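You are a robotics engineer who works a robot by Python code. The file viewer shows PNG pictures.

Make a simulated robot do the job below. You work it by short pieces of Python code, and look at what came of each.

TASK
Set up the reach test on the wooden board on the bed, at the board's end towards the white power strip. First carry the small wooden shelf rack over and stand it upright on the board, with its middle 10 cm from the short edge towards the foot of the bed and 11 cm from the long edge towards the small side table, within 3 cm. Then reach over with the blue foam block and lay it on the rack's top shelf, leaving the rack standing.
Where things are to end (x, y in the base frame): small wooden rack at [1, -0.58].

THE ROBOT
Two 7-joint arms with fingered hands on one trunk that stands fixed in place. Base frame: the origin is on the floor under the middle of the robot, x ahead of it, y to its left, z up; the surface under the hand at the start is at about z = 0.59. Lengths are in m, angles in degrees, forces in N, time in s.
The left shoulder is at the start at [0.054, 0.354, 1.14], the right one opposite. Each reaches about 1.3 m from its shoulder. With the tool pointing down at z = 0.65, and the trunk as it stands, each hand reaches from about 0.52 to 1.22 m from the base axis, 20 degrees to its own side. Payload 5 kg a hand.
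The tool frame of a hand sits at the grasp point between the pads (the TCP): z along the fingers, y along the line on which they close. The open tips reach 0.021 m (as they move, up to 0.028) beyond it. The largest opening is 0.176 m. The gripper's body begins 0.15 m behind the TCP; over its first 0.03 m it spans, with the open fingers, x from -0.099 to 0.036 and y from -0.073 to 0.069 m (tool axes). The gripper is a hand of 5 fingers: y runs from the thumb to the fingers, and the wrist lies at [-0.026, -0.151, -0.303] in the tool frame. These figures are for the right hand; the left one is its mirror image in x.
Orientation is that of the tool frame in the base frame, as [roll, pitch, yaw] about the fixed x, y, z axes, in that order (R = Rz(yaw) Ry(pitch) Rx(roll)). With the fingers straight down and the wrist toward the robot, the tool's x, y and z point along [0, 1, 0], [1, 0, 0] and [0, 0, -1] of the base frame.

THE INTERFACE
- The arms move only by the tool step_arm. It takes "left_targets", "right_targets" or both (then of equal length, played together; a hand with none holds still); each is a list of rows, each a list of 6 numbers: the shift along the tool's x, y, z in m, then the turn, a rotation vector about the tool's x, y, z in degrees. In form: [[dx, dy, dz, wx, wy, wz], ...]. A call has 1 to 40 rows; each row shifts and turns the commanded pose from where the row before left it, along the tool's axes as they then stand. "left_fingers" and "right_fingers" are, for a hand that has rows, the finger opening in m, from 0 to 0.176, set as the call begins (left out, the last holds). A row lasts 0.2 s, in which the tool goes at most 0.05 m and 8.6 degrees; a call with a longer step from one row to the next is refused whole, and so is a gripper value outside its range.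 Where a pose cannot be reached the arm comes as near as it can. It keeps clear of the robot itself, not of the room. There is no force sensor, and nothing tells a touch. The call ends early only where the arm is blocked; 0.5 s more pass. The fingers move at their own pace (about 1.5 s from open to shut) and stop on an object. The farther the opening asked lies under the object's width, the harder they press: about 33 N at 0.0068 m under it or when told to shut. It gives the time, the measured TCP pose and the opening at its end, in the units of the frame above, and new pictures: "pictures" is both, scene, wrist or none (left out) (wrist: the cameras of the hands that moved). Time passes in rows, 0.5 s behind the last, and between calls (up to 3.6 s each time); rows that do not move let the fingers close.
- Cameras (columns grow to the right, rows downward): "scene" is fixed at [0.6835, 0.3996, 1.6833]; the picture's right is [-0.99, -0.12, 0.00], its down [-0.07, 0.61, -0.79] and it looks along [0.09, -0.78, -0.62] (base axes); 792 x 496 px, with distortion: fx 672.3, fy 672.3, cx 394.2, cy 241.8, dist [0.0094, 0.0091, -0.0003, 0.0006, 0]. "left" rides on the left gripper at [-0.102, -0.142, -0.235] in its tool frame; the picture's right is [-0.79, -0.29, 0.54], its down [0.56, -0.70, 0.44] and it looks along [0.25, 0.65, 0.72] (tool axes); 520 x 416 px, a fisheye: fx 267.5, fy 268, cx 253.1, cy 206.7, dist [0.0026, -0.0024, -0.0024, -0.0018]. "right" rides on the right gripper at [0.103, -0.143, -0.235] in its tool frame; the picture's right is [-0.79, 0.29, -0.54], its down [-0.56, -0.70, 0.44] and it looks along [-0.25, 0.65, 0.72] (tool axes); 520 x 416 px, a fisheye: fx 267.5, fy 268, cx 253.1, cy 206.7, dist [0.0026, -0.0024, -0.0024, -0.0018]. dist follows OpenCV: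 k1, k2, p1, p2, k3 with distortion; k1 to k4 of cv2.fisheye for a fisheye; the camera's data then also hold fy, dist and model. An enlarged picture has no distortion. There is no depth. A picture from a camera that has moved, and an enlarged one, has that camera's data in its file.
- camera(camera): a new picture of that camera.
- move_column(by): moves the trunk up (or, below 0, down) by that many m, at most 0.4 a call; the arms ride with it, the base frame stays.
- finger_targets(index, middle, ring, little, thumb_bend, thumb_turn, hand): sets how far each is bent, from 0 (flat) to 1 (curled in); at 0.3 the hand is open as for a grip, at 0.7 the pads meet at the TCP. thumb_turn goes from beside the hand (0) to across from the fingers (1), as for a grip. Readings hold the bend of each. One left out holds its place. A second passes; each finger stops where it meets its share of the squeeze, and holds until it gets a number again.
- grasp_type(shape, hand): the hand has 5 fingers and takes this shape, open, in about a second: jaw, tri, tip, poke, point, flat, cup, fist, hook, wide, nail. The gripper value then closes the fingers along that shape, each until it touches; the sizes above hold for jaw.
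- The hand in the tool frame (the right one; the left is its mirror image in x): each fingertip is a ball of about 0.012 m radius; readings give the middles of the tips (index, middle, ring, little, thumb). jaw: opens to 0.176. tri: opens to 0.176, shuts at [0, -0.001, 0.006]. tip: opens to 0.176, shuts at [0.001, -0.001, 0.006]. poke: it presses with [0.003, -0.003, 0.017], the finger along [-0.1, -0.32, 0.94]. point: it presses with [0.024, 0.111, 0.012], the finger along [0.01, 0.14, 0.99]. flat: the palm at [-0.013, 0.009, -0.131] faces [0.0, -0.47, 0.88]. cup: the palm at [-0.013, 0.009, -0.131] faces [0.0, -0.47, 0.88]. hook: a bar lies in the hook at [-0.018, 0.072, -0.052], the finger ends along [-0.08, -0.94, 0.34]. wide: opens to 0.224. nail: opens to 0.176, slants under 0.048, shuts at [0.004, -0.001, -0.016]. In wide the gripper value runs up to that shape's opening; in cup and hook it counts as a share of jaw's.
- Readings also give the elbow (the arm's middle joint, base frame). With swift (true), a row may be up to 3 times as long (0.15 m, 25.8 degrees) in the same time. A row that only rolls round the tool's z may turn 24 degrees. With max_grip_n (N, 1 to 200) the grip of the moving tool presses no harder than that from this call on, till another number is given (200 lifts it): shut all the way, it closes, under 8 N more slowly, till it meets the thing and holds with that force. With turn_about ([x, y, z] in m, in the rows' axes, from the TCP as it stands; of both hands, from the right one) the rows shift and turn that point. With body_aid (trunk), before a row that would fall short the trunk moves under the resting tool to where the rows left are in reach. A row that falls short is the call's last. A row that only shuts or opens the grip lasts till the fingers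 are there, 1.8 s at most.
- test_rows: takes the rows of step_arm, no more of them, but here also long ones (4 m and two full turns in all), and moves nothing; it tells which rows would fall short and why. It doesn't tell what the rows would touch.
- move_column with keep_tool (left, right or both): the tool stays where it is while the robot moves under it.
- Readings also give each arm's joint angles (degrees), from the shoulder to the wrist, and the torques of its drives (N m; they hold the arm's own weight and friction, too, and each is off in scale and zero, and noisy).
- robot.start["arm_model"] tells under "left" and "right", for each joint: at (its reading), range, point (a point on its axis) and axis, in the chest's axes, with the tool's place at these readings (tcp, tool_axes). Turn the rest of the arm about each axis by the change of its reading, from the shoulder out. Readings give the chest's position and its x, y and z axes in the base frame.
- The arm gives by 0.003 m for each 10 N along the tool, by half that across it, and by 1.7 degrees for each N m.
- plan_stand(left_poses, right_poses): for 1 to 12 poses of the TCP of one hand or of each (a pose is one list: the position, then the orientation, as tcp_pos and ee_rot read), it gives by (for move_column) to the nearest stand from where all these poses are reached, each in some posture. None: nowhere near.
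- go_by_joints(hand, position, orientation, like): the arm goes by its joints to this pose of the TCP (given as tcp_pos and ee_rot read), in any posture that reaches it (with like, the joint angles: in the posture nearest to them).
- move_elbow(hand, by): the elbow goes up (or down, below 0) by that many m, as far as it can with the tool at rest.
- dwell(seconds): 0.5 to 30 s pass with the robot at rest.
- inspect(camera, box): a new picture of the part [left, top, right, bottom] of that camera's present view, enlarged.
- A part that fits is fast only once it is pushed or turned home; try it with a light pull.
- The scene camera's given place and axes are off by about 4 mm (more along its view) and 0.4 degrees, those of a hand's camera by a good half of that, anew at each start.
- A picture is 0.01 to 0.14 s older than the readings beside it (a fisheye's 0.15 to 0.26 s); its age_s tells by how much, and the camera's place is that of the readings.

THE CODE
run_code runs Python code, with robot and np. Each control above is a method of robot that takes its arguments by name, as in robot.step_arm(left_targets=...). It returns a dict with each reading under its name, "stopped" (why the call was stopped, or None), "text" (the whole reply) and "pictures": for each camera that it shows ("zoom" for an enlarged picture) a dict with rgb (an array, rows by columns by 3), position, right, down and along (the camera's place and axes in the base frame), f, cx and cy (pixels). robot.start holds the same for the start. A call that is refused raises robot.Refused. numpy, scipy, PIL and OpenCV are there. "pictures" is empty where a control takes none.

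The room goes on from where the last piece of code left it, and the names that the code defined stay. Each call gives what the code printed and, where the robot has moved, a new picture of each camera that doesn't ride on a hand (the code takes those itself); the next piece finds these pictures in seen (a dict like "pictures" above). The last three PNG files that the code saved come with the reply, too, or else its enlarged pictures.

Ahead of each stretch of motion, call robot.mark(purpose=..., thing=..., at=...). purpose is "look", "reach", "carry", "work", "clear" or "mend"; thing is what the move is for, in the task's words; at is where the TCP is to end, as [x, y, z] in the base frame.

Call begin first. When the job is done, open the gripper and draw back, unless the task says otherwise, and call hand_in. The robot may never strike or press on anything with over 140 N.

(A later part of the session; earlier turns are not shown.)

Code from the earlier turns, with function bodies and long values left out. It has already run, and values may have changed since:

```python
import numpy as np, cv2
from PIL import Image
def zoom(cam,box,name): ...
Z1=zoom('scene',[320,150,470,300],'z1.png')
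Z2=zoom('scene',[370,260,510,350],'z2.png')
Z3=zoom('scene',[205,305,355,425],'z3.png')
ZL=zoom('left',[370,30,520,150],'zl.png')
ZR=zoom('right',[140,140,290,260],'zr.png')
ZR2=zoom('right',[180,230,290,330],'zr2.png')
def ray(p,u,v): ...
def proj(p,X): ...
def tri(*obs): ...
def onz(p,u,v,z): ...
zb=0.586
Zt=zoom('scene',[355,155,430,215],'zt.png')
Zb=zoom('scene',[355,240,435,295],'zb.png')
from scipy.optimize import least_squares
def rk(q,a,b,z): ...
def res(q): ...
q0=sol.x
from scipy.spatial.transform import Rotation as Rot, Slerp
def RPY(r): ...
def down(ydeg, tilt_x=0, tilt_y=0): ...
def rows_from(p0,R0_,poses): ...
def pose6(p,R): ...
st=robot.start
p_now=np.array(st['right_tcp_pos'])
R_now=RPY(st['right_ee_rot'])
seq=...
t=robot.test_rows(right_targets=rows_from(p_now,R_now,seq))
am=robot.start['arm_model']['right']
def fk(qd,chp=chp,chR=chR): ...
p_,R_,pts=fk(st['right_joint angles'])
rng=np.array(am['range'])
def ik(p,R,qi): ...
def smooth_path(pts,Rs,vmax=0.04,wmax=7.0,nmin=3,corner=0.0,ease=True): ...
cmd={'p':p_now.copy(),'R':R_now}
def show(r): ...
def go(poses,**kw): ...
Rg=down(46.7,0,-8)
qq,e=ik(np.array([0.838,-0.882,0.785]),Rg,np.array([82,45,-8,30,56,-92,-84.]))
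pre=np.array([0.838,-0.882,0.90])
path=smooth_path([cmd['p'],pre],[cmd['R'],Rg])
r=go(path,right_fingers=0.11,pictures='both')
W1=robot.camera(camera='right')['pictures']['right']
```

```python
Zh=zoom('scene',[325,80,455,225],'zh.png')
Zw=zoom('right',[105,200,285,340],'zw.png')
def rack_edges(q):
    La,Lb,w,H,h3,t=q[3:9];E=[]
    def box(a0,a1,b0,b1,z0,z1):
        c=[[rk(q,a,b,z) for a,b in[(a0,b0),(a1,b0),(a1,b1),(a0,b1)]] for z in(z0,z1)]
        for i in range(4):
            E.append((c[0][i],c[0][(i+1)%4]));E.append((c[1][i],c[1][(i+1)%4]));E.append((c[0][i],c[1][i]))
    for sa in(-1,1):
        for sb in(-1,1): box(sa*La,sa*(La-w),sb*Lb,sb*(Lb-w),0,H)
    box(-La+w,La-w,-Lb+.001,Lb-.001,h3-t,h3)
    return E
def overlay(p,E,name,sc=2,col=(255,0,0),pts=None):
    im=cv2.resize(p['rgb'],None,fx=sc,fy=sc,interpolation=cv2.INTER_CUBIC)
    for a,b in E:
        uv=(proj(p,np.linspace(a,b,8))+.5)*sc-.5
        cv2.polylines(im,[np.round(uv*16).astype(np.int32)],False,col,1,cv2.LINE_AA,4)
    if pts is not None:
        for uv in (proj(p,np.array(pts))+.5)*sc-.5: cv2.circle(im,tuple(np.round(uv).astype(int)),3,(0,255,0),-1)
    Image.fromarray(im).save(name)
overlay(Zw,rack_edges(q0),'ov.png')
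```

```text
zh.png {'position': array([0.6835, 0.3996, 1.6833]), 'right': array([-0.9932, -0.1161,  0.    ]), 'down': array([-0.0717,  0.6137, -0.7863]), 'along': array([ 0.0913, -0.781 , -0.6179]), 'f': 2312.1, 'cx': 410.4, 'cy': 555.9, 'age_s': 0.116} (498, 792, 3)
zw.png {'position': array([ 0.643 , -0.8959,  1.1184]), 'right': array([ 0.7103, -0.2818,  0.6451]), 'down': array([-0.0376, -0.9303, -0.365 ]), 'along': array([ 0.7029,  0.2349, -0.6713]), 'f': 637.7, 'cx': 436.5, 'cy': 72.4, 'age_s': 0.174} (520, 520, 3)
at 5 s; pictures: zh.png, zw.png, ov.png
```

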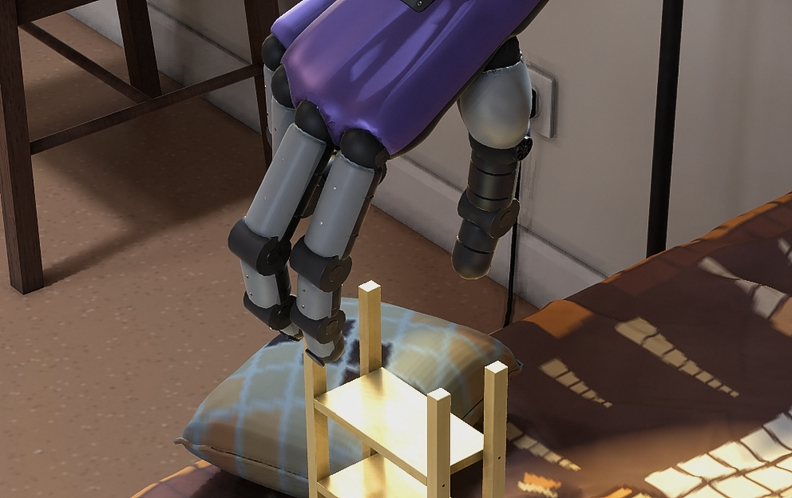

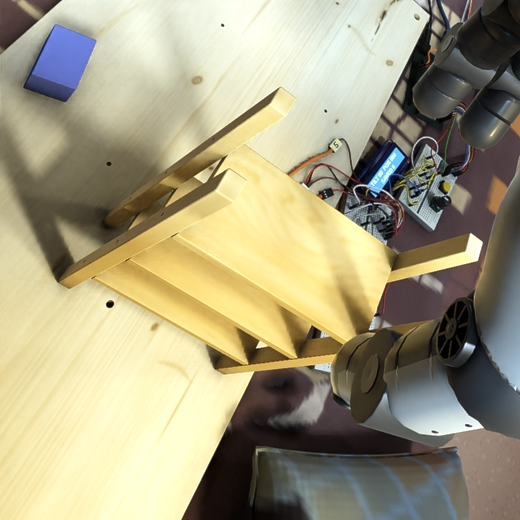

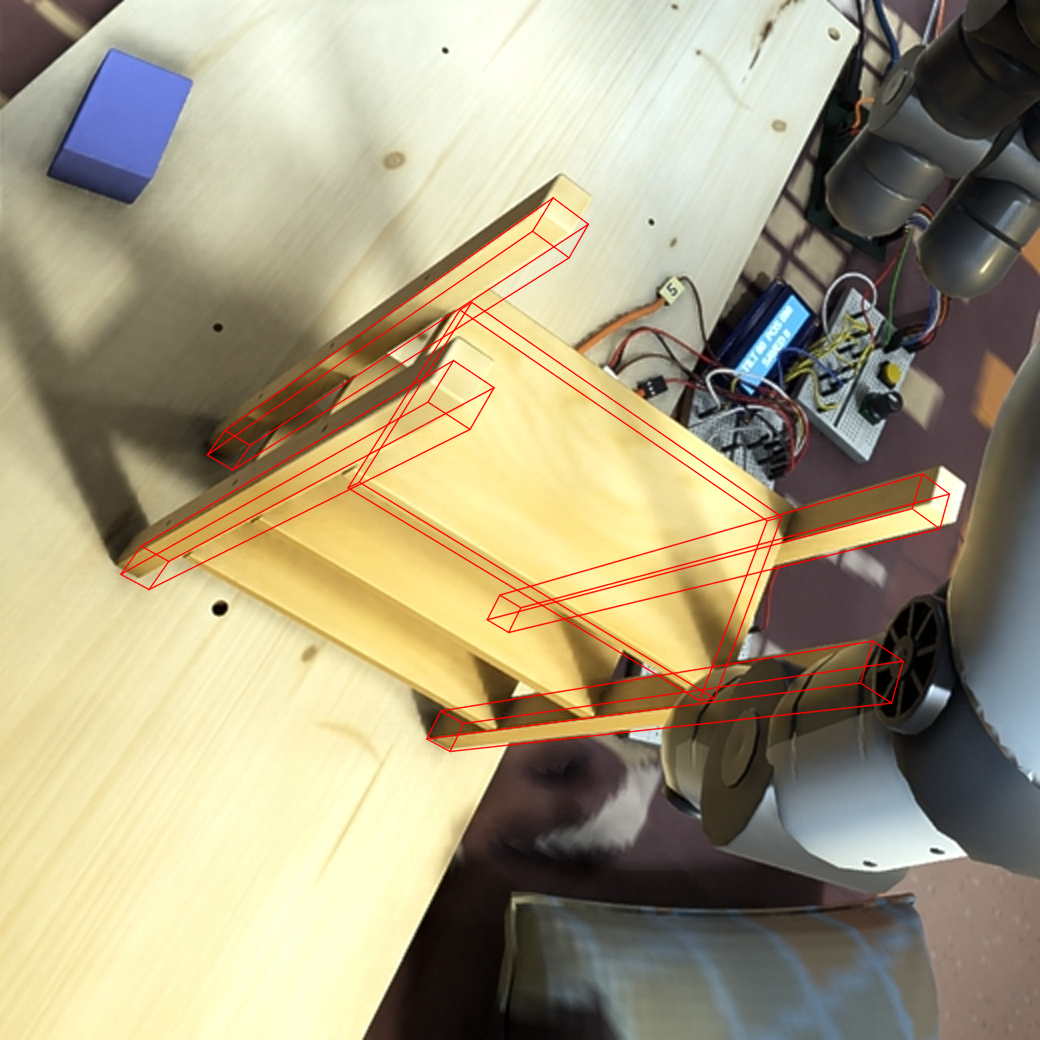

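```python
def h2(u,v): return ((u+.5)/2-.5,(v+.5)/2-.5)
def adj(p,d,frame_R=None):
    # d: 3 shifts, 3 rotvec in camera axes
    M=np.stack([p['right'],p['down'],p['along']],1)
    U_,_,Vt=np.linalg.svd(M);M=U_@Vt
    M2=M@Rot.from_rotvec(d[3:6]).as_matrix()
    o=dict(p);o['position']=p['position']+M@d[:3];o['right'],o['down'],o['along']=M2.T
    return o
free={'holeA':[(Z3,'s',437.5,378),(ZR,'r',87.5,129),(ZL,'l',92,493)],
 'holeB':[(Z3,'s',183.5,81),(ZR,'r',329,130),(Zw,'r',*h2(833,34))],
 'h1':[(Z3,'s',650,98),(ZR,'r',247,311),(Zw,'r',*h2(445,50))],
 'h2':[(Z2,'s',167,204.5),(ZR2,'r',232.5,192.5),(Zw,'r',*h2(218,327)),(ZR,'r',310.5,491)],
 'h3':[(Z2,'s',223.5,54),(Zb,'s',521.5,270),(Zw,'r',*h2(220,608)),(ZL,'l',424,383)],
 'h4':[(Z1,'s',116,490.5),(ZR,'r',362.5,296),(Zw,'r',*h2(651,222))],
 'k1':[(Z3,'s',729,34),(ZR,'r',283,374),(Zw,'r',*h2(394,160)),(ZR2,'r',195,36)],
 'A':[(Z3,'s',421,418),(ZR,'r',64,112)],
 'B':[(Z3,'s',143,84),(Zw,'r',*h2(859,30))],
 'C':[(Z2,'s',716,118),(W1,'r',*h2(37,598))],
 'holeC':[(Z2,'s',660.5,117.5),(W1,'r',*h2(60,594))],
}
names=list(free)
blk=[(Z2,'s',(209,240),(1,1)),(Z2,'s',(270,267),(1,-1)),(Z2,'s',(214,330),(-1,-1)),(Z2,'s',(152,302),(-1,1)),
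     (ZR2,'r',(169,171),(1,1)),(ZR2,'r',(91,137),(-1,-1)),(ZR2,'r',(127,108),(-1,1)),(ZR2,'r',(128,202),(1,-1)),
     (Zw,'r',h2(113,49),(-1,-1)),(Zw,'r',h2(192,80),(-1,1)),(Zw,'r',h2(151,178),(1,1)),(Zw,'r',h2(62,147),(1,-1))]
blkb=[(Z2,'s',(212,380),(-1,-1)),(Z2,'s',(268,319),(1,-1)),(Z2,'s',(152,352),(-1,1)),(Zw,'r',h2(133,203),(1,1)),(Zw,'r',h2(48,174),(1,-1))]
def bk(b,sa,sb,z):
    th=b[2];return np.array([b[0]+np.cos(th)*sa*b[3]-np.sin(th)*sb*b[4],b[1]+np.sin(th)*sa*b[3]+np.cos(th)*sb*b[4],z])
def unpack(x):
    return dict(s=x[0:6],r=x[6:12],l=x[12:18]),x[18],x[19:28],x[28:34],x[34:].reshape(-1,2)
def resid(x):
    global zb
    D,zb,q,b,F=unpack(x);r=[]
    def add(p,c,X,uv,sig=None):
        sg=sig or max(1.0,p['f']/2500)
        r.extend((proj(adj(p,D[c]),X)[0]-np.array(uv))/sg)
    for n,f in zip(names,F):
        for p,c,u,v in free[n]: add(p,c,np.r_[f,zb],(u,v))
    La,Lb,w,H,h3,t=q[3:9]
    for p,c,abz,uv in [(Zb,'s',(-La,Lb,0),(457,427)),(Zb,'s',(-La,-Lb+w,0),(594,350)),(Zb,'s',(La-w,Lb,0),(155,187)),(Zb,'s',(-La,-Lb,0),(625,334)),(Zb,'s',(La,Lb,0),(134,174)),(Zb,'s',(La-w,Lb-w,0),(187,172)),
      (Zt,'s',(-La+w/2,Lb-w/2,H),(479,328)),(Zt,'s',(-La+w/2,-Lb+w/2,H),(616,264)),(Zt,'s',(La-w/2,Lb-w/2,H),(175,128)),(Zt,'s',(La-w/2,-Lb+w/2,H),(311,69)),(Zt,'s',(La,Lb,H),(148,127)),(Zt,'s',(La-w,Lb-w,H),(202,128)),
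      (Zt,'s',(La-w,Lb-.001,h3),(178,340)),(Zt,'s',(La-w,-Lb+.001,h3),(342,264)),(Zt,'s',(La-w,Lb-.001,h3-t),(179,361)),
      (Zw,'r',(-La,Lb,H),h2(562,173)),(Zw,'r',(-La+w,Lb,H),h2(591,197)),(Zw,'r',(-La,-Lb+w,H),h2(460,337)),(Zw,'r',(-La+w,-Lb+w,H),h2(493,360)),
      (Zw,'r',(La-w,Lb,H),h2(944,466)),(Zw,'r',(La,Lb,H),h2(966,483)),(Zw,'r',(La,Lb-w,H),h2(951,524)),(Zw,'r',(-La,-Lb,0),h2(116,564)),(Zw,'r',(La,-Lb,0),h2(450,749)),
      (Zw,'r',(La-w,Lb-.001,h3),h2(796,506))]:
        add(p,c,rk(q,*abz),uv)
    for p,c,uv,(sa,sb) in blk: add(p,c,bk(b,sa,sb,zb+b[5]),uv,2)
    for p,c,uv,(sa,sb) in blkb: add(p,c,bk(b,sa,sb,zb),uv,2)
    r.extend(D['s']/np.r_[.003,.003,.005,[np.radians(.3)]*3])
    for c in 'rl': r.extend(D[c]/np.r_[[.002]*3,[np.radians(.2)]*3])
    return np.array(r)
x0=np.r_[np.zeros(18),0.586,q0,[0.7835,-0.70,np.radians(-116.3),0.022,0.015,0.029],np.concatenate([onz(free[n][0][0],*free[n][0][2:],0.586)[:2] for n in names])]
sol=least_squares(resid,x0,loss='soft_l1',x_scale=0.01)
D,zb,q1,b1,F=unpack(sol.x)
for c in D: print(c,D[c][:3],np.degrees(D[c][3:]))
print('zb',zb,'rack',q1,np.degrees(q1[2]),'block',b1,np.degrees(b1[2]))
print(dict(zip(names,F)));print(np.round(sol.fun,1))
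overlay(adj(Zw,D['r']),rack_edges(q1),'ov.png')
```

```text
s [ 0.0037 -0.0005 -0.0011] [0.2655 0.024  0.2551]
r [-0.0012 -0.0028  0.0012] [ 0.1903  0.0051 -0.0107]
l [-0.0008 -0.0002 -0.0001] [ 0.0646 -0.0788  0.0239]
zb 0.602714489437847 rack [ 0.8325 -0.8758 -0.7649  0.0702  0.0295  0.0103  0.2629  0.1981  0.0086] -43.82637525167384 block [ 0.7794 -0.6933 -2.0421  0.0214  0.0147  0.0289] -117.00404049154017
{'holeA': array([ 0.9925, -0.4528]), 'holeB': array([ 1.178 , -0.6366]), 'h1': array([ 0.923, -0.652]), 'h2': array([ 0.8061, -0.7701]), 'h3': array([ 0.7915, -0.8721]), 'h4': array([ 1.0126, -0.7446]), 'k1': array([ 0.888 , -0.7056]), 'A': array([ 0.9947, -0.4284]), 'B': array([ 1.1995, -0.6325]), 'C': array([ 0.5722, -0.8524]), 'holeC': array([ 0.5963, -0.8504])}
[ 0.2 -0.2 -0.1 -0.1 -1.6 -0.7 -0.   0.3 -0.   0.1  0.2  0.4 -0.1  0.
 -0.2  0.  -0.   0.2 -0.3  0.3  0.1  0.3  0.2 -0.3  0.1  0.5 -0.  -0.
 -0.  -0.1  0.1 -0.2  0.2  0.3 -0.1  0.1  0.1  0.3  0.  -0.1  0.   0.1
 -0.4 -0.2  0.2  0.1  0.3  0.2  0.3 -0.4 -0.2 -1.4 -0.2 -0.4 -1.1 -0.2
 -0.1  0.  -0.3  0.1  0.1 -0.2  0.1 -0.4 -0.1 -0.   0.3 -0.2  0.3  0.5
 -0.7 -0.2 -0.3 -1.5 -0.9  0.5 -0.4  0.5  0.7 -0.2 -0.2 -0.1  0.3 -0.2
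  0.2 -0.2 -0.7  0.4  1.2 -1.9 -2.1  0.2  1.2 -0.  -0.8 -0.6  1.6  0.5
 -1.8 -0.8  1.3  1.3 -2.2 -0.7 -0.3  0.8  2.6 -3.1 -0.1 -0.4  0.3  0.1
 -0.8  1.9  0.2  0.5 -0.   0.5 -0.3 -0.1  0.1 -0.1  0.4 -0.4 -0.8 -1.
  0.6  0.7  2.1 -2.  -0.5  0.1  0.3  0.6  0.2  0.1  0.5  0.   0.4  0.5
  0.4  0.   0.2  0.4 -0.4  0.5 -0.3  0.5  1.2 -0.2 -0.2  0.9  0.1  0.9
 -0.6 -1.4  0.6  1.   0.  -0.1 -0.4 -0.1 -0.   0.3 -0.4  0.1]
at 5 s; pictures: ov.png
```

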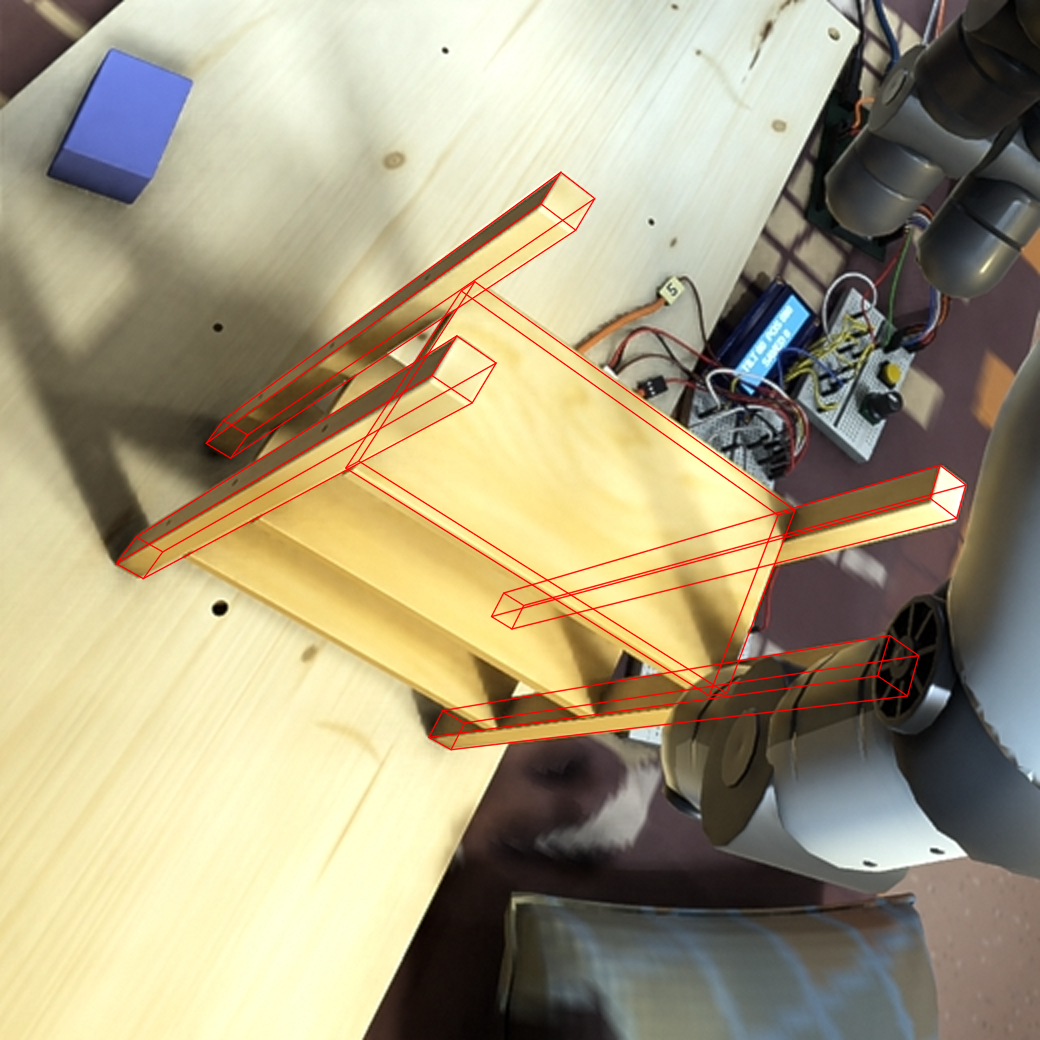

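```python
rr=r
Pt=np.array(rr['right_tcp_pos']);Rt=RPY(rr['right_ee_rot'])
Zh_=adj(Zh,D['s']);Zw_=adj(Zw,D['r']);W1_=adj(W1,D['r'])
def on_tool_x(p,u,v,x):
    o,d=ray(p,u,v);o=Rt.inv().apply(o-Pt);d=Rt.inv().apply(d);return o+d*(x-o[0])/d[0]
for n,uv,x in [('iMCP',(360,150),0.013),('iPIP',(321,262),.014),('iDIP',(318,320),.015),('mMCP',(312,121),-.017),('mPIP',(258,247),-.016),('mDIP',(268,306),-.015),('rMCP',(288,88),-.045),('lMCP',(278,52),-.072)]:
    print(n,on_tool_x(Zh_,*uv,x))
tips=Pt+Rt.apply(np.array(rr['right_fingertips']))
overlay(Zh_,rack_edges(q1),'ov1.png',sc=1.5,pts=tips)
overlay(W1_,rack_edges(q1),'ov2.png',sc=2,pts=tips)
Zf=zoom('right',[230,130,390,290],'zf.png')
```

```text
iMCP [ 0.013   0.0511 -0.1329]
iPIP [ 0.014   0.076  -0.0608]
iDIP [ 0.015   0.0758 -0.0162]
mMCP [-0.017   0.0646 -0.1412]
mPIP [-0.016   0.1018 -0.0639]
mDIP [-0.015   0.0922 -0.0147]
rMCP [-0.045   0.0616 -0.1478]
lMCP [-0.072   0.0489 -0.1543]
zf.png {'position': array([ 0.643 , -0.8959,  1.1184]), 'right': array([ 0.7103, -0.2818,  0.6451]), 'down': array([-0.0376, -0.9303, -0.365 ]), 'along': array([ 0.7029,  0.2349, -0.6713]), 'f': 767.0, 'cx': 70.6, 'cy': 248.4, 'age_s': 0.174} (520, 520, 3)
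at 5 s; pictures: ov1.png, ov2.png, zf.png
```

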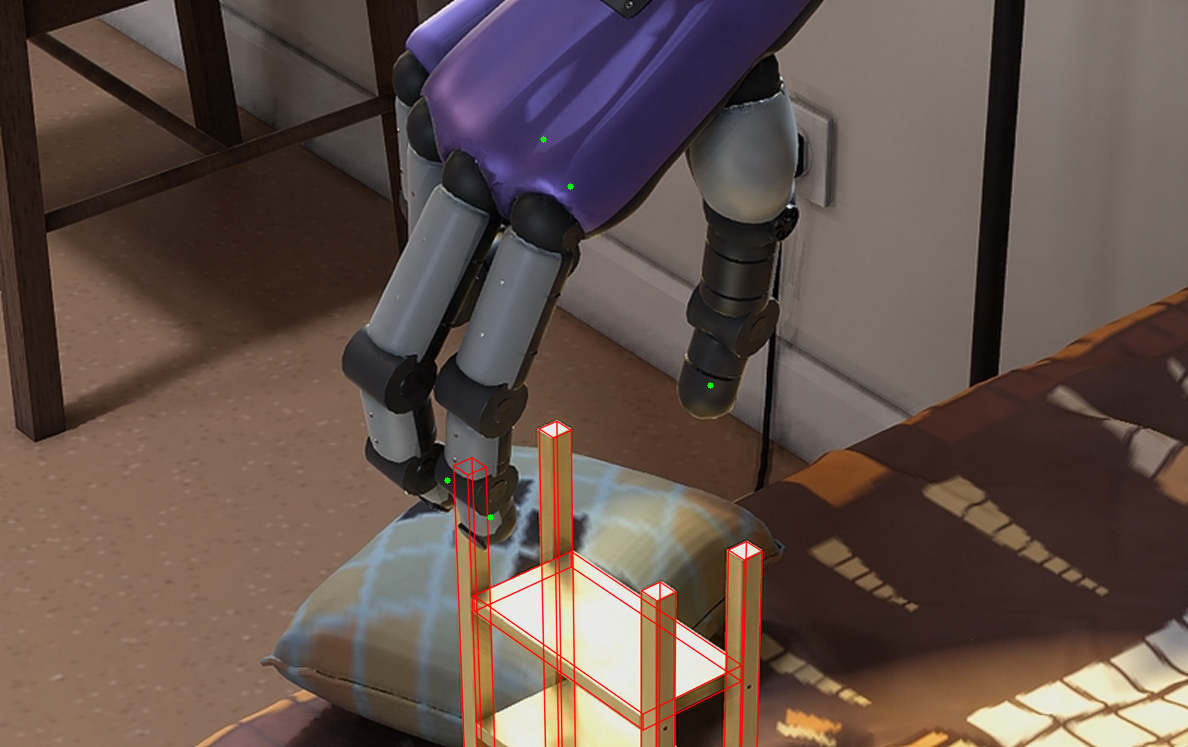

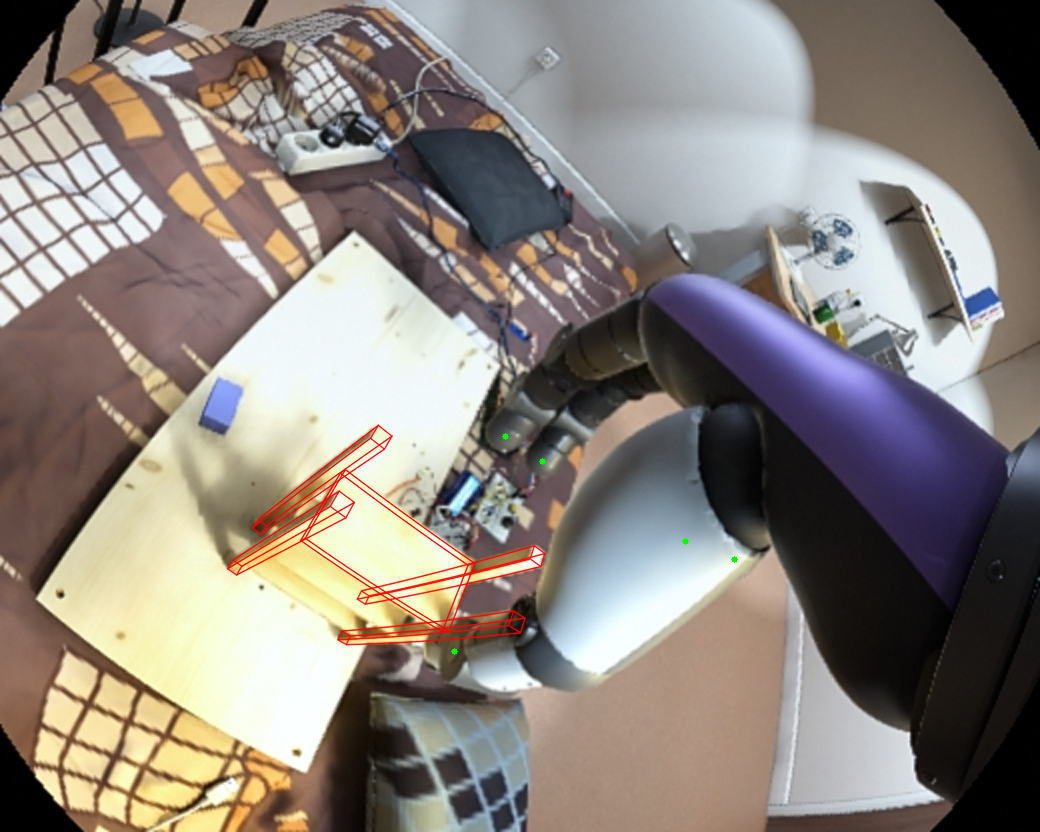

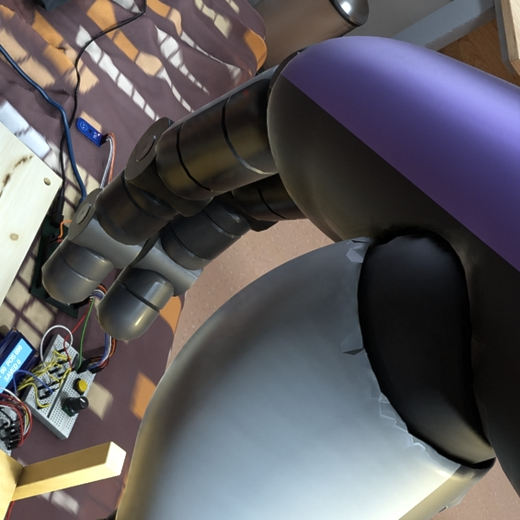

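```python
cmd['p']=Pt.copy();cmd['R']=Rt
yaw_r=np.degrees(q1[2])+90
Rg=down(yaw_r,0,-8)
pg=np.array([q1[0],q1[1],0.800])+Rg.apply([0.001,0.001,0])*[1,1,0]
print(pg,yaw_r)
robot.mark(purpose='reach',thing='small wooden shelf rack',at=list(map(float,pg)))
path=smooth_path([cmd['p'],pg+[0,0,0.06],pg],[cmd['R'],Rg,Rg],vmax=0.022,corner=0.02)
r=go(path,right_fingers=0.085)
def look(r,q,tag,sbox=[325,120,455,295],wbox=[150,170,330,350]):
    Pt=np.array(r['right_tcp_pos']);Rt=RPY(r['right_ee_rot']);tips=Pt+Rt.apply(np.array(r['right_fingertips']))
    a=robot.inspect(camera='scene',box=sbox)['pictures']['zoom'];b=robot.inspect(camera='right',box=wbox)['pictures']['zoom']
    E=rack_edges(q) if q is not None else []
    overlay(adj(a,D['s']),E,tag+'_s.png',sc=1.5,pts=tips[[0,1,4]]);overlay(adj(b,D['r']),E,tag+'_w.png',sc=2,pts=tips[[0,1,4]])
    print('tips',tips)
    return a,b
a2,b2=look(r,q1,'g')
```

```text
[ 0.8325 -0.8744  0.8   ] 46.17362474832616
stopped None clock 6.6
right_tcp_pos [0.8304, -0.8721, 0.8009]
right_ee_rot [179.9, 8.0, 136.5]
right_grip_width 0.0837
right_bend [0.51, 0.5, 0.95, 0.96, 0.51, 1.0]
right_fingertips [[0.0154, 0.0551, 0.0062], [-0.0146, 0.0553, 0.0069], [-0.0439, -0.0132, -0.0967], [-0.0645, -0.015, -0.1075], [0.0001, -0.056, 0.006]]
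right_joint angles [-58.9, 115.3, 43.2, 53.0, 150.6, -57.3, -83.2]
right_joint torques [59.87, 25.77, 32.37, -7.7, 3.53, 2.01, 0.04]
right_elbow [0.2814, -0.7948, 1.2088]
chest position [0.051, -0.0004, 1.1418]
err [-0.0021  0.0023  0.0009] [-0.1454  0.0003 -0.3232]
tips [[ 0.8579 -0.8222  0.7927]
 [ 0.8796 -0.8426  0.7962]
 [ 0.843  -0.9025  0.9027]
 [ 0.8554 -0.9168  0.9163]
 [ 0.7924 -0.9132  0.7948]]
at 7 s; pictures: scene, g_s.png, g_w.png
```

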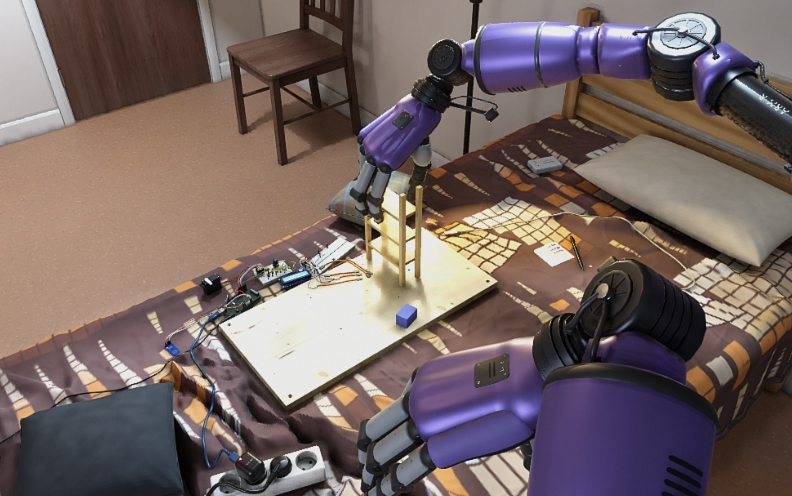

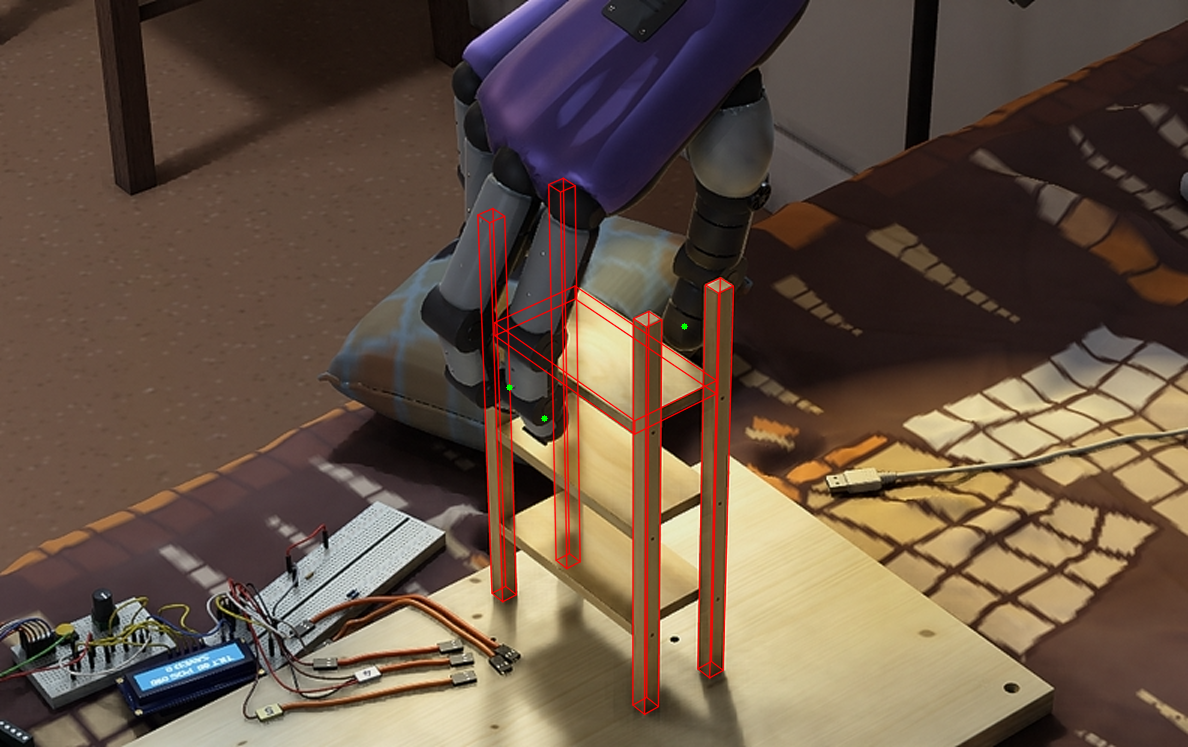

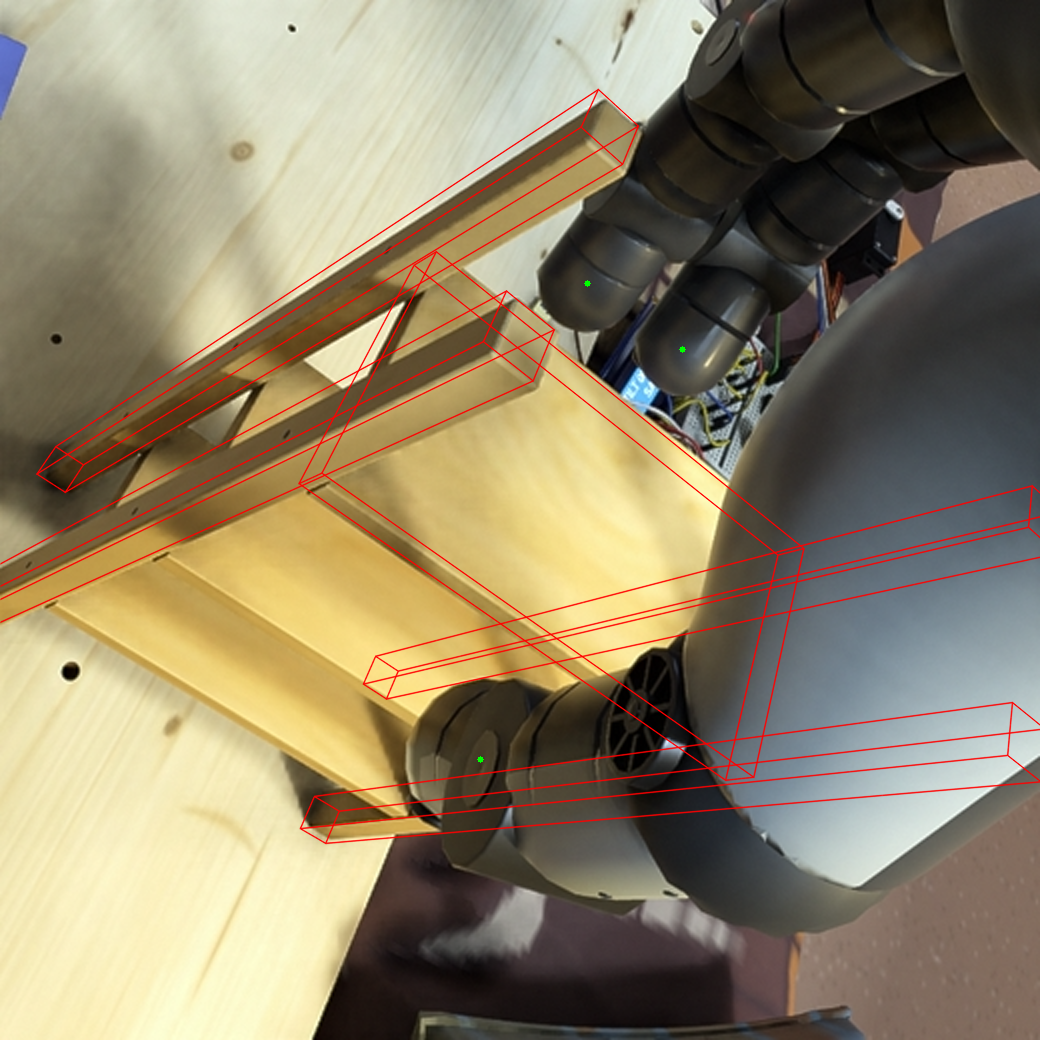

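```python
r=go([(cmd['p'],cmd['R'])],right_fingers=0.0,max_grip_n=15)
a3,b3=look(r,q1,'g')
```

```text
stopped None clock 8.5
right_tcp_pos [0.8291, -0.8727, 0.8013]
right_ee_rot [179.9, 7.9, 136.5]
right_grip_width 0.0537
right_bend [0.57, 0.58, 0.98, 0.99, 0.57, 1.0]
right_fingertips [[0.015, 0.0403, 0.007], [-0.0151, 0.0391, 0.0067], [-0.0429, -0.0121, -0.1057], [-0.0637, -0.0137, -0.115], [0.0009, -0.0425, 0.0051]]
right_joint angles [-59.2, 115.4, 43.3, 52.5, 150.9, -57.7, -83.4]
right_joint torques [58.24, 26.62, 31.73, -8.4, 3.59, 1.68, 0.01]
right_elbow [0.2844, -0.7959, 1.2093]
chest position [0.0498, 0.001, 1.1417]
err [-0.0034  0.0017  0.0013] [-0.1451  0.1003 -0.3232]
tips [[ 0.8468 -0.8339  0.7924]
 [ 0.8675 -0.8553  0.7968]
 [ 0.8409 -0.9009  0.9119]
 [ 0.8538 -0.9153  0.9239]
 [ 0.7997 -0.9034  0.7961]]
at 8 s; pictures: scene, g_s.png, g_w.png
```

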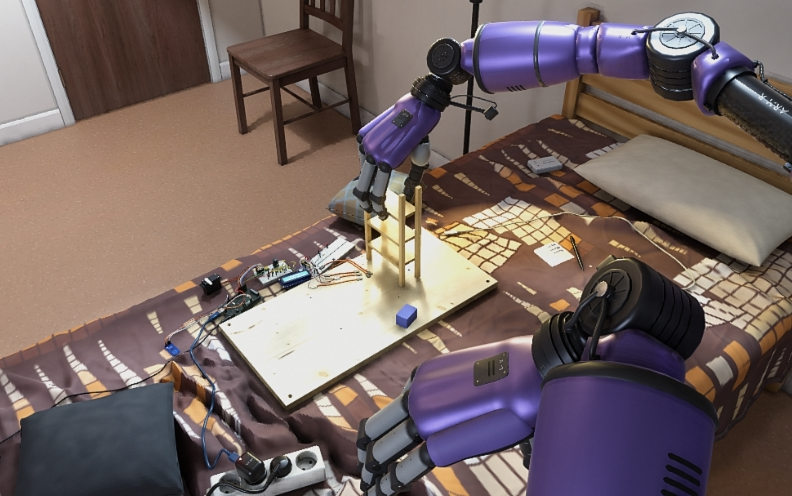

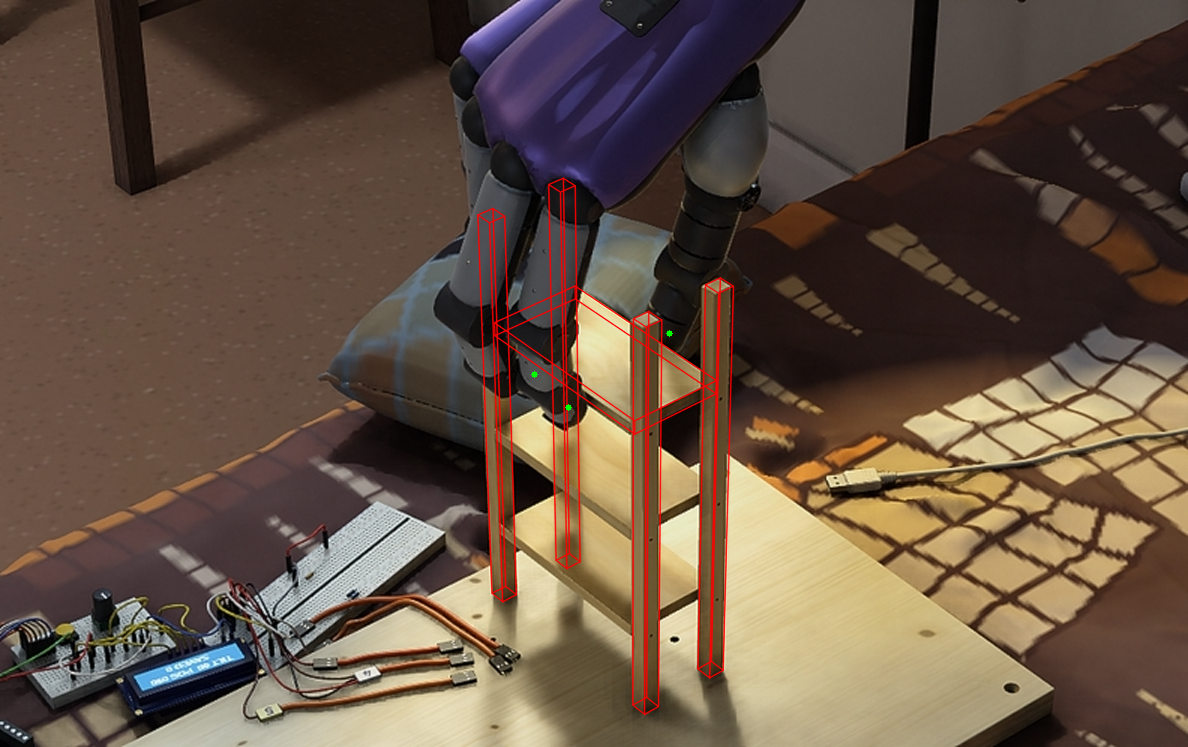

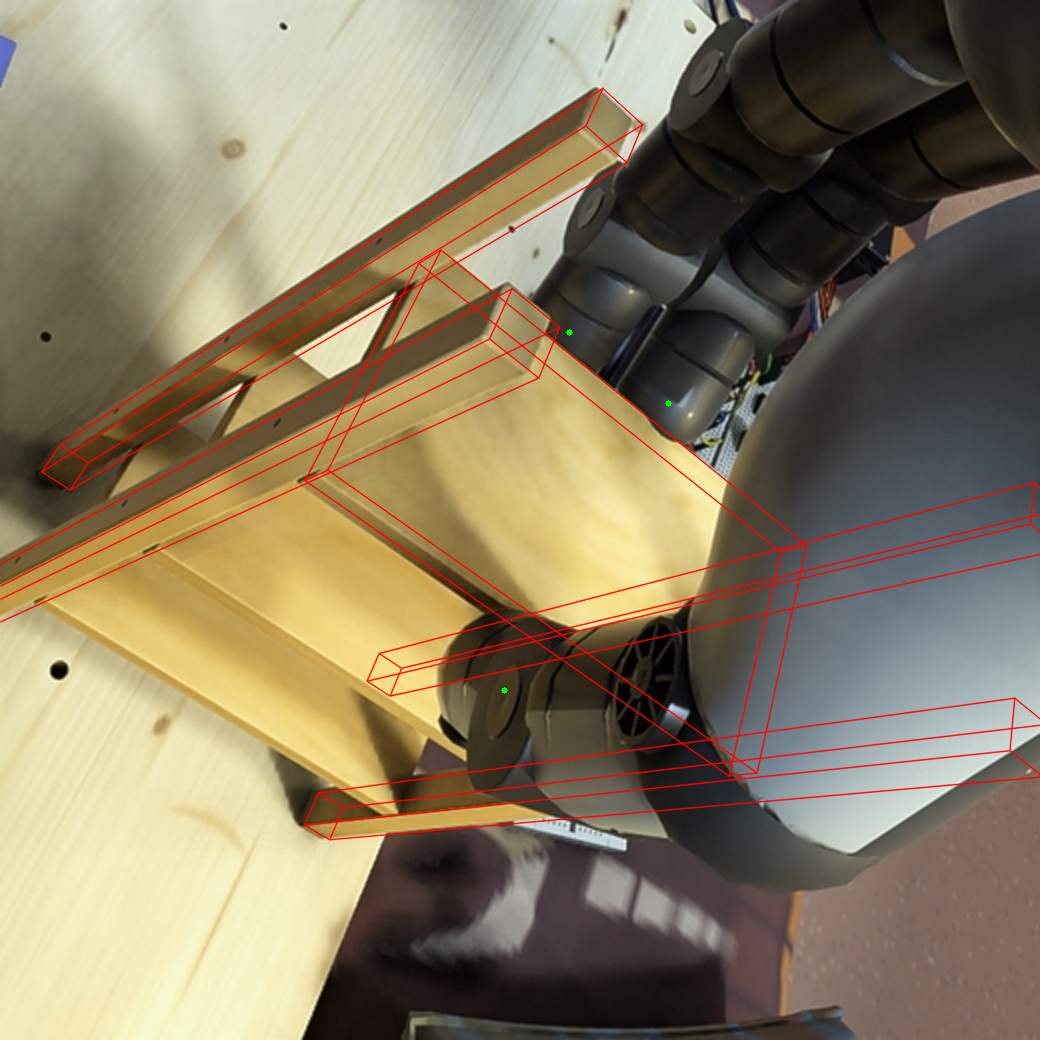

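```python
goal=np.array([1.001,-0.578])
dxy=np.r_[goal-q1[:2],0]
p0=cmd['p'].copy();Rp=Rot.from_euler('z',-1,degrees=True)*cmd['R']
p_set=p0+dxy
robot.mark(purpose='carry',thing='small wooden shelf rack',at=list(map(float,p_set)))
path=smooth_path([p0,p0+[0,0,0.06],p_set+[0,0,0.06],p_set+[0,0,0.018]],[cmd['R'],cmd['R'],Rp,Rp],vmax=0.028,corner=0.035)
print(len(path),robot.test_rows(right_targets=rows_from(cmd['p'],cmd['R'],path+[(p_set,Rp)]))['text'])
r=go(path)
zb_true=zb
q2=q1.copy();q2[:2]=goal;q2[2]-=np.radians(1)
zb=zb_true+0.018
a4,b4=look(r,q2,'g',sbox=[220,195,390,385])
zb=zb_true
```

```text
18 every row is in reach
right fingertips at the last pose, as now bent (base frame): [[1.016, -0.536, 0.794], [1.036, -0.558, 0.798], [1.008, -0.603, 0.913], [1.021, -0.616, 0.925], [0.968, -0.604, 0.798]]
stopped None clock 12.7
right_tcp_pos [0.9964, -0.5733, 0.8186]
right_ee_rot [180.0, 7.9, 135.5]
right_grip_width 0.0537
right_bend [0.58, 0.58, 1.0, 1.0, 0.58, 1.0]
right_fingertips [[0.0151, 0.0383, 0.0078], [-0.0162, 0.0393, 0.007], [-0.0434, -0.007, -0.1138], [-0.0644, -0.0095, -0.1237], [0.0009, -0.0425, 0.0051]]
right_joint angles [-62.2, 135.5, 47.3, 59.8, 143.6, -42.3, -56.8]
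right_joint torques [77.47, 16.24, 33.7, -11.02, 2.07, 3.97, 0.07]
right_elbow [0.4166, -0.6843, 1.2463]
chest position [0.0511, -0.0008, 1.1415]
err [-0.0046  0.0033  0.0006] [-0.0451  0.1    -0.3232]
tips [[ 1.0133 -0.5363  0.8088]
 [ 1.0361 -0.5572  0.8139]
 [ 1.011  -0.5975  0.9373]
 [ 1.0231 -0.6129  0.95  ]
 [ 0.9665 -0.6035  0.8134]]
at 13 s; pictures: scene, g_s.png, g_w.png
```

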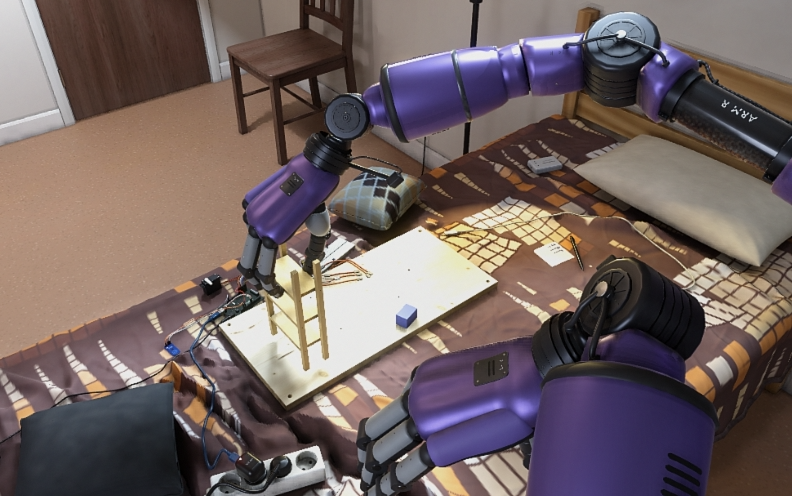

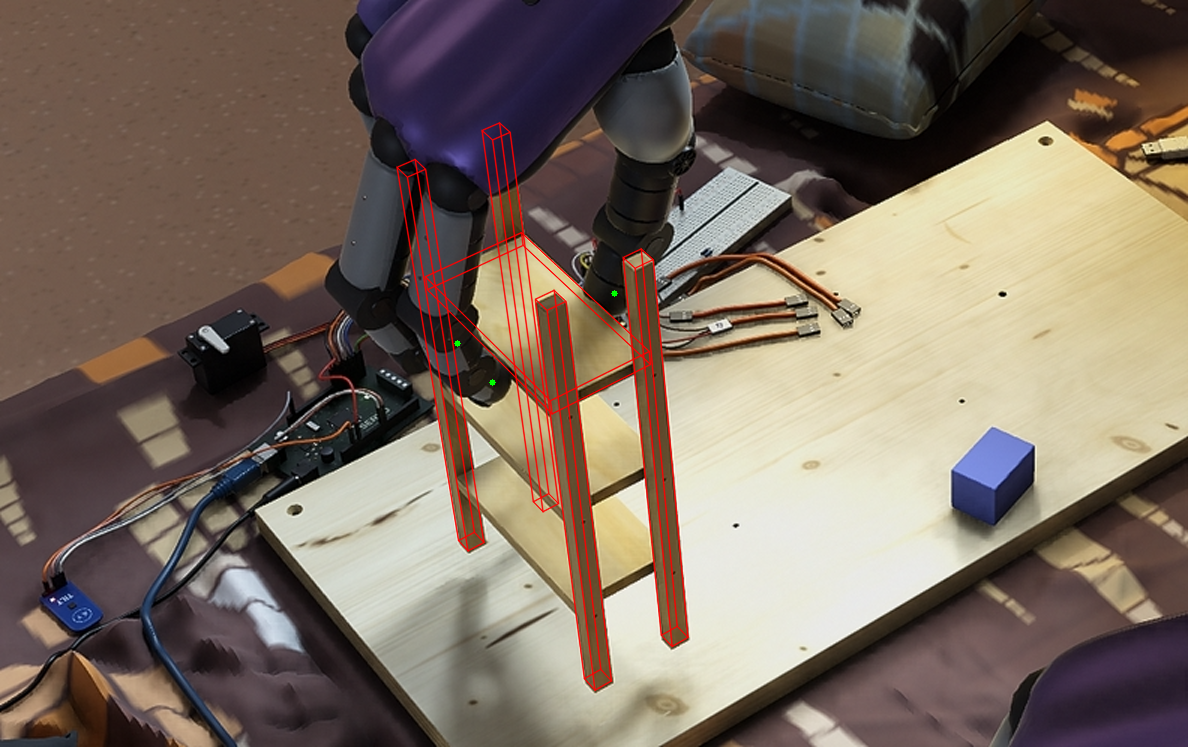

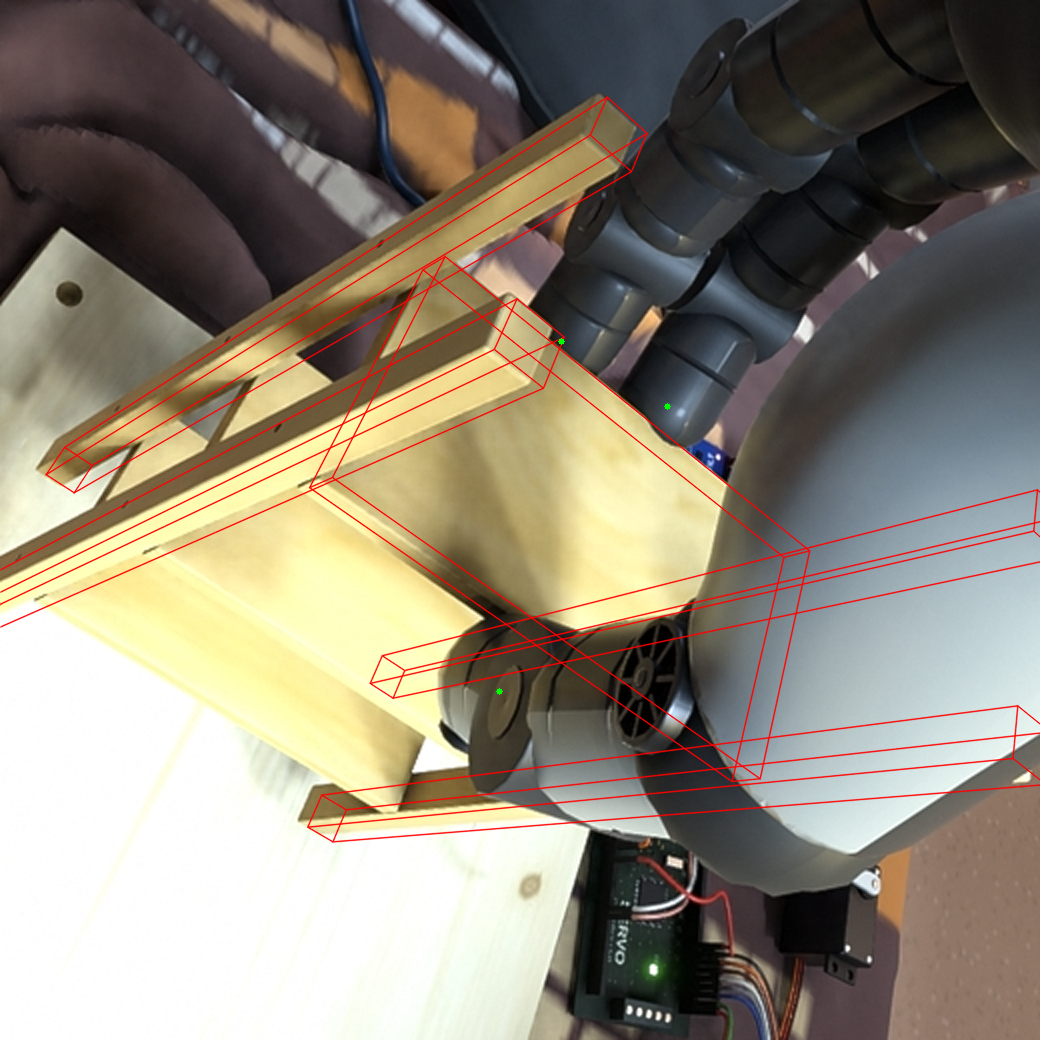

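```python
path=smooth_path([cmd['p'],p_set+[0,0,-0.0008]],[Rp,Rp],vmax=0.007)
r=go(path)
a5,b5=look(r,q2,'g',sbox=[220,195,390,385])
```

```text
stopped None clock 14.0
right_tcp_pos [0.9963, -0.5723, 0.8022]
right_ee_rot [180.0, 7.9, 135.5]
right_grip_width 0.0537
right_bend [0.58, 0.58, 1.0, 1.0, 0.58, 1.0]
right_fingertips [[0.0151, 0.0383, 0.0078], [-0.0162, 0.0393, 0.007], [-0.0434, -0.007, -0.1138], [-0.0644, -0.0095, -0.1237], [0.0009, -0.0425, 0.0051]]
right_joint angles [-63.6, 135.5, 47.8, 59.7, 143.6, -41.3, -57.3]
right_joint torques [77.77, 15.05, 33.43, -10.58, 2.01, 3.95, 0.05]
right_elbow [0.4168, -0.6852, 1.2369]
chest position [0.0512, -0.0007, 1.1415]
err [-0.0047  0.0043  0.003 ] [-0.0451  0.1    -0.3232]
tips [[ 1.0132 -0.5353  0.7924]
 [ 1.036  -0.5562  0.7975]
 [ 1.0109 -0.5965  0.9209]
 [ 1.023  -0.6119  0.9336]
 [ 0.9664 -0.6025  0.797 ]]
at 14 s; pictures: scene, g_s.png, g_w.png
```

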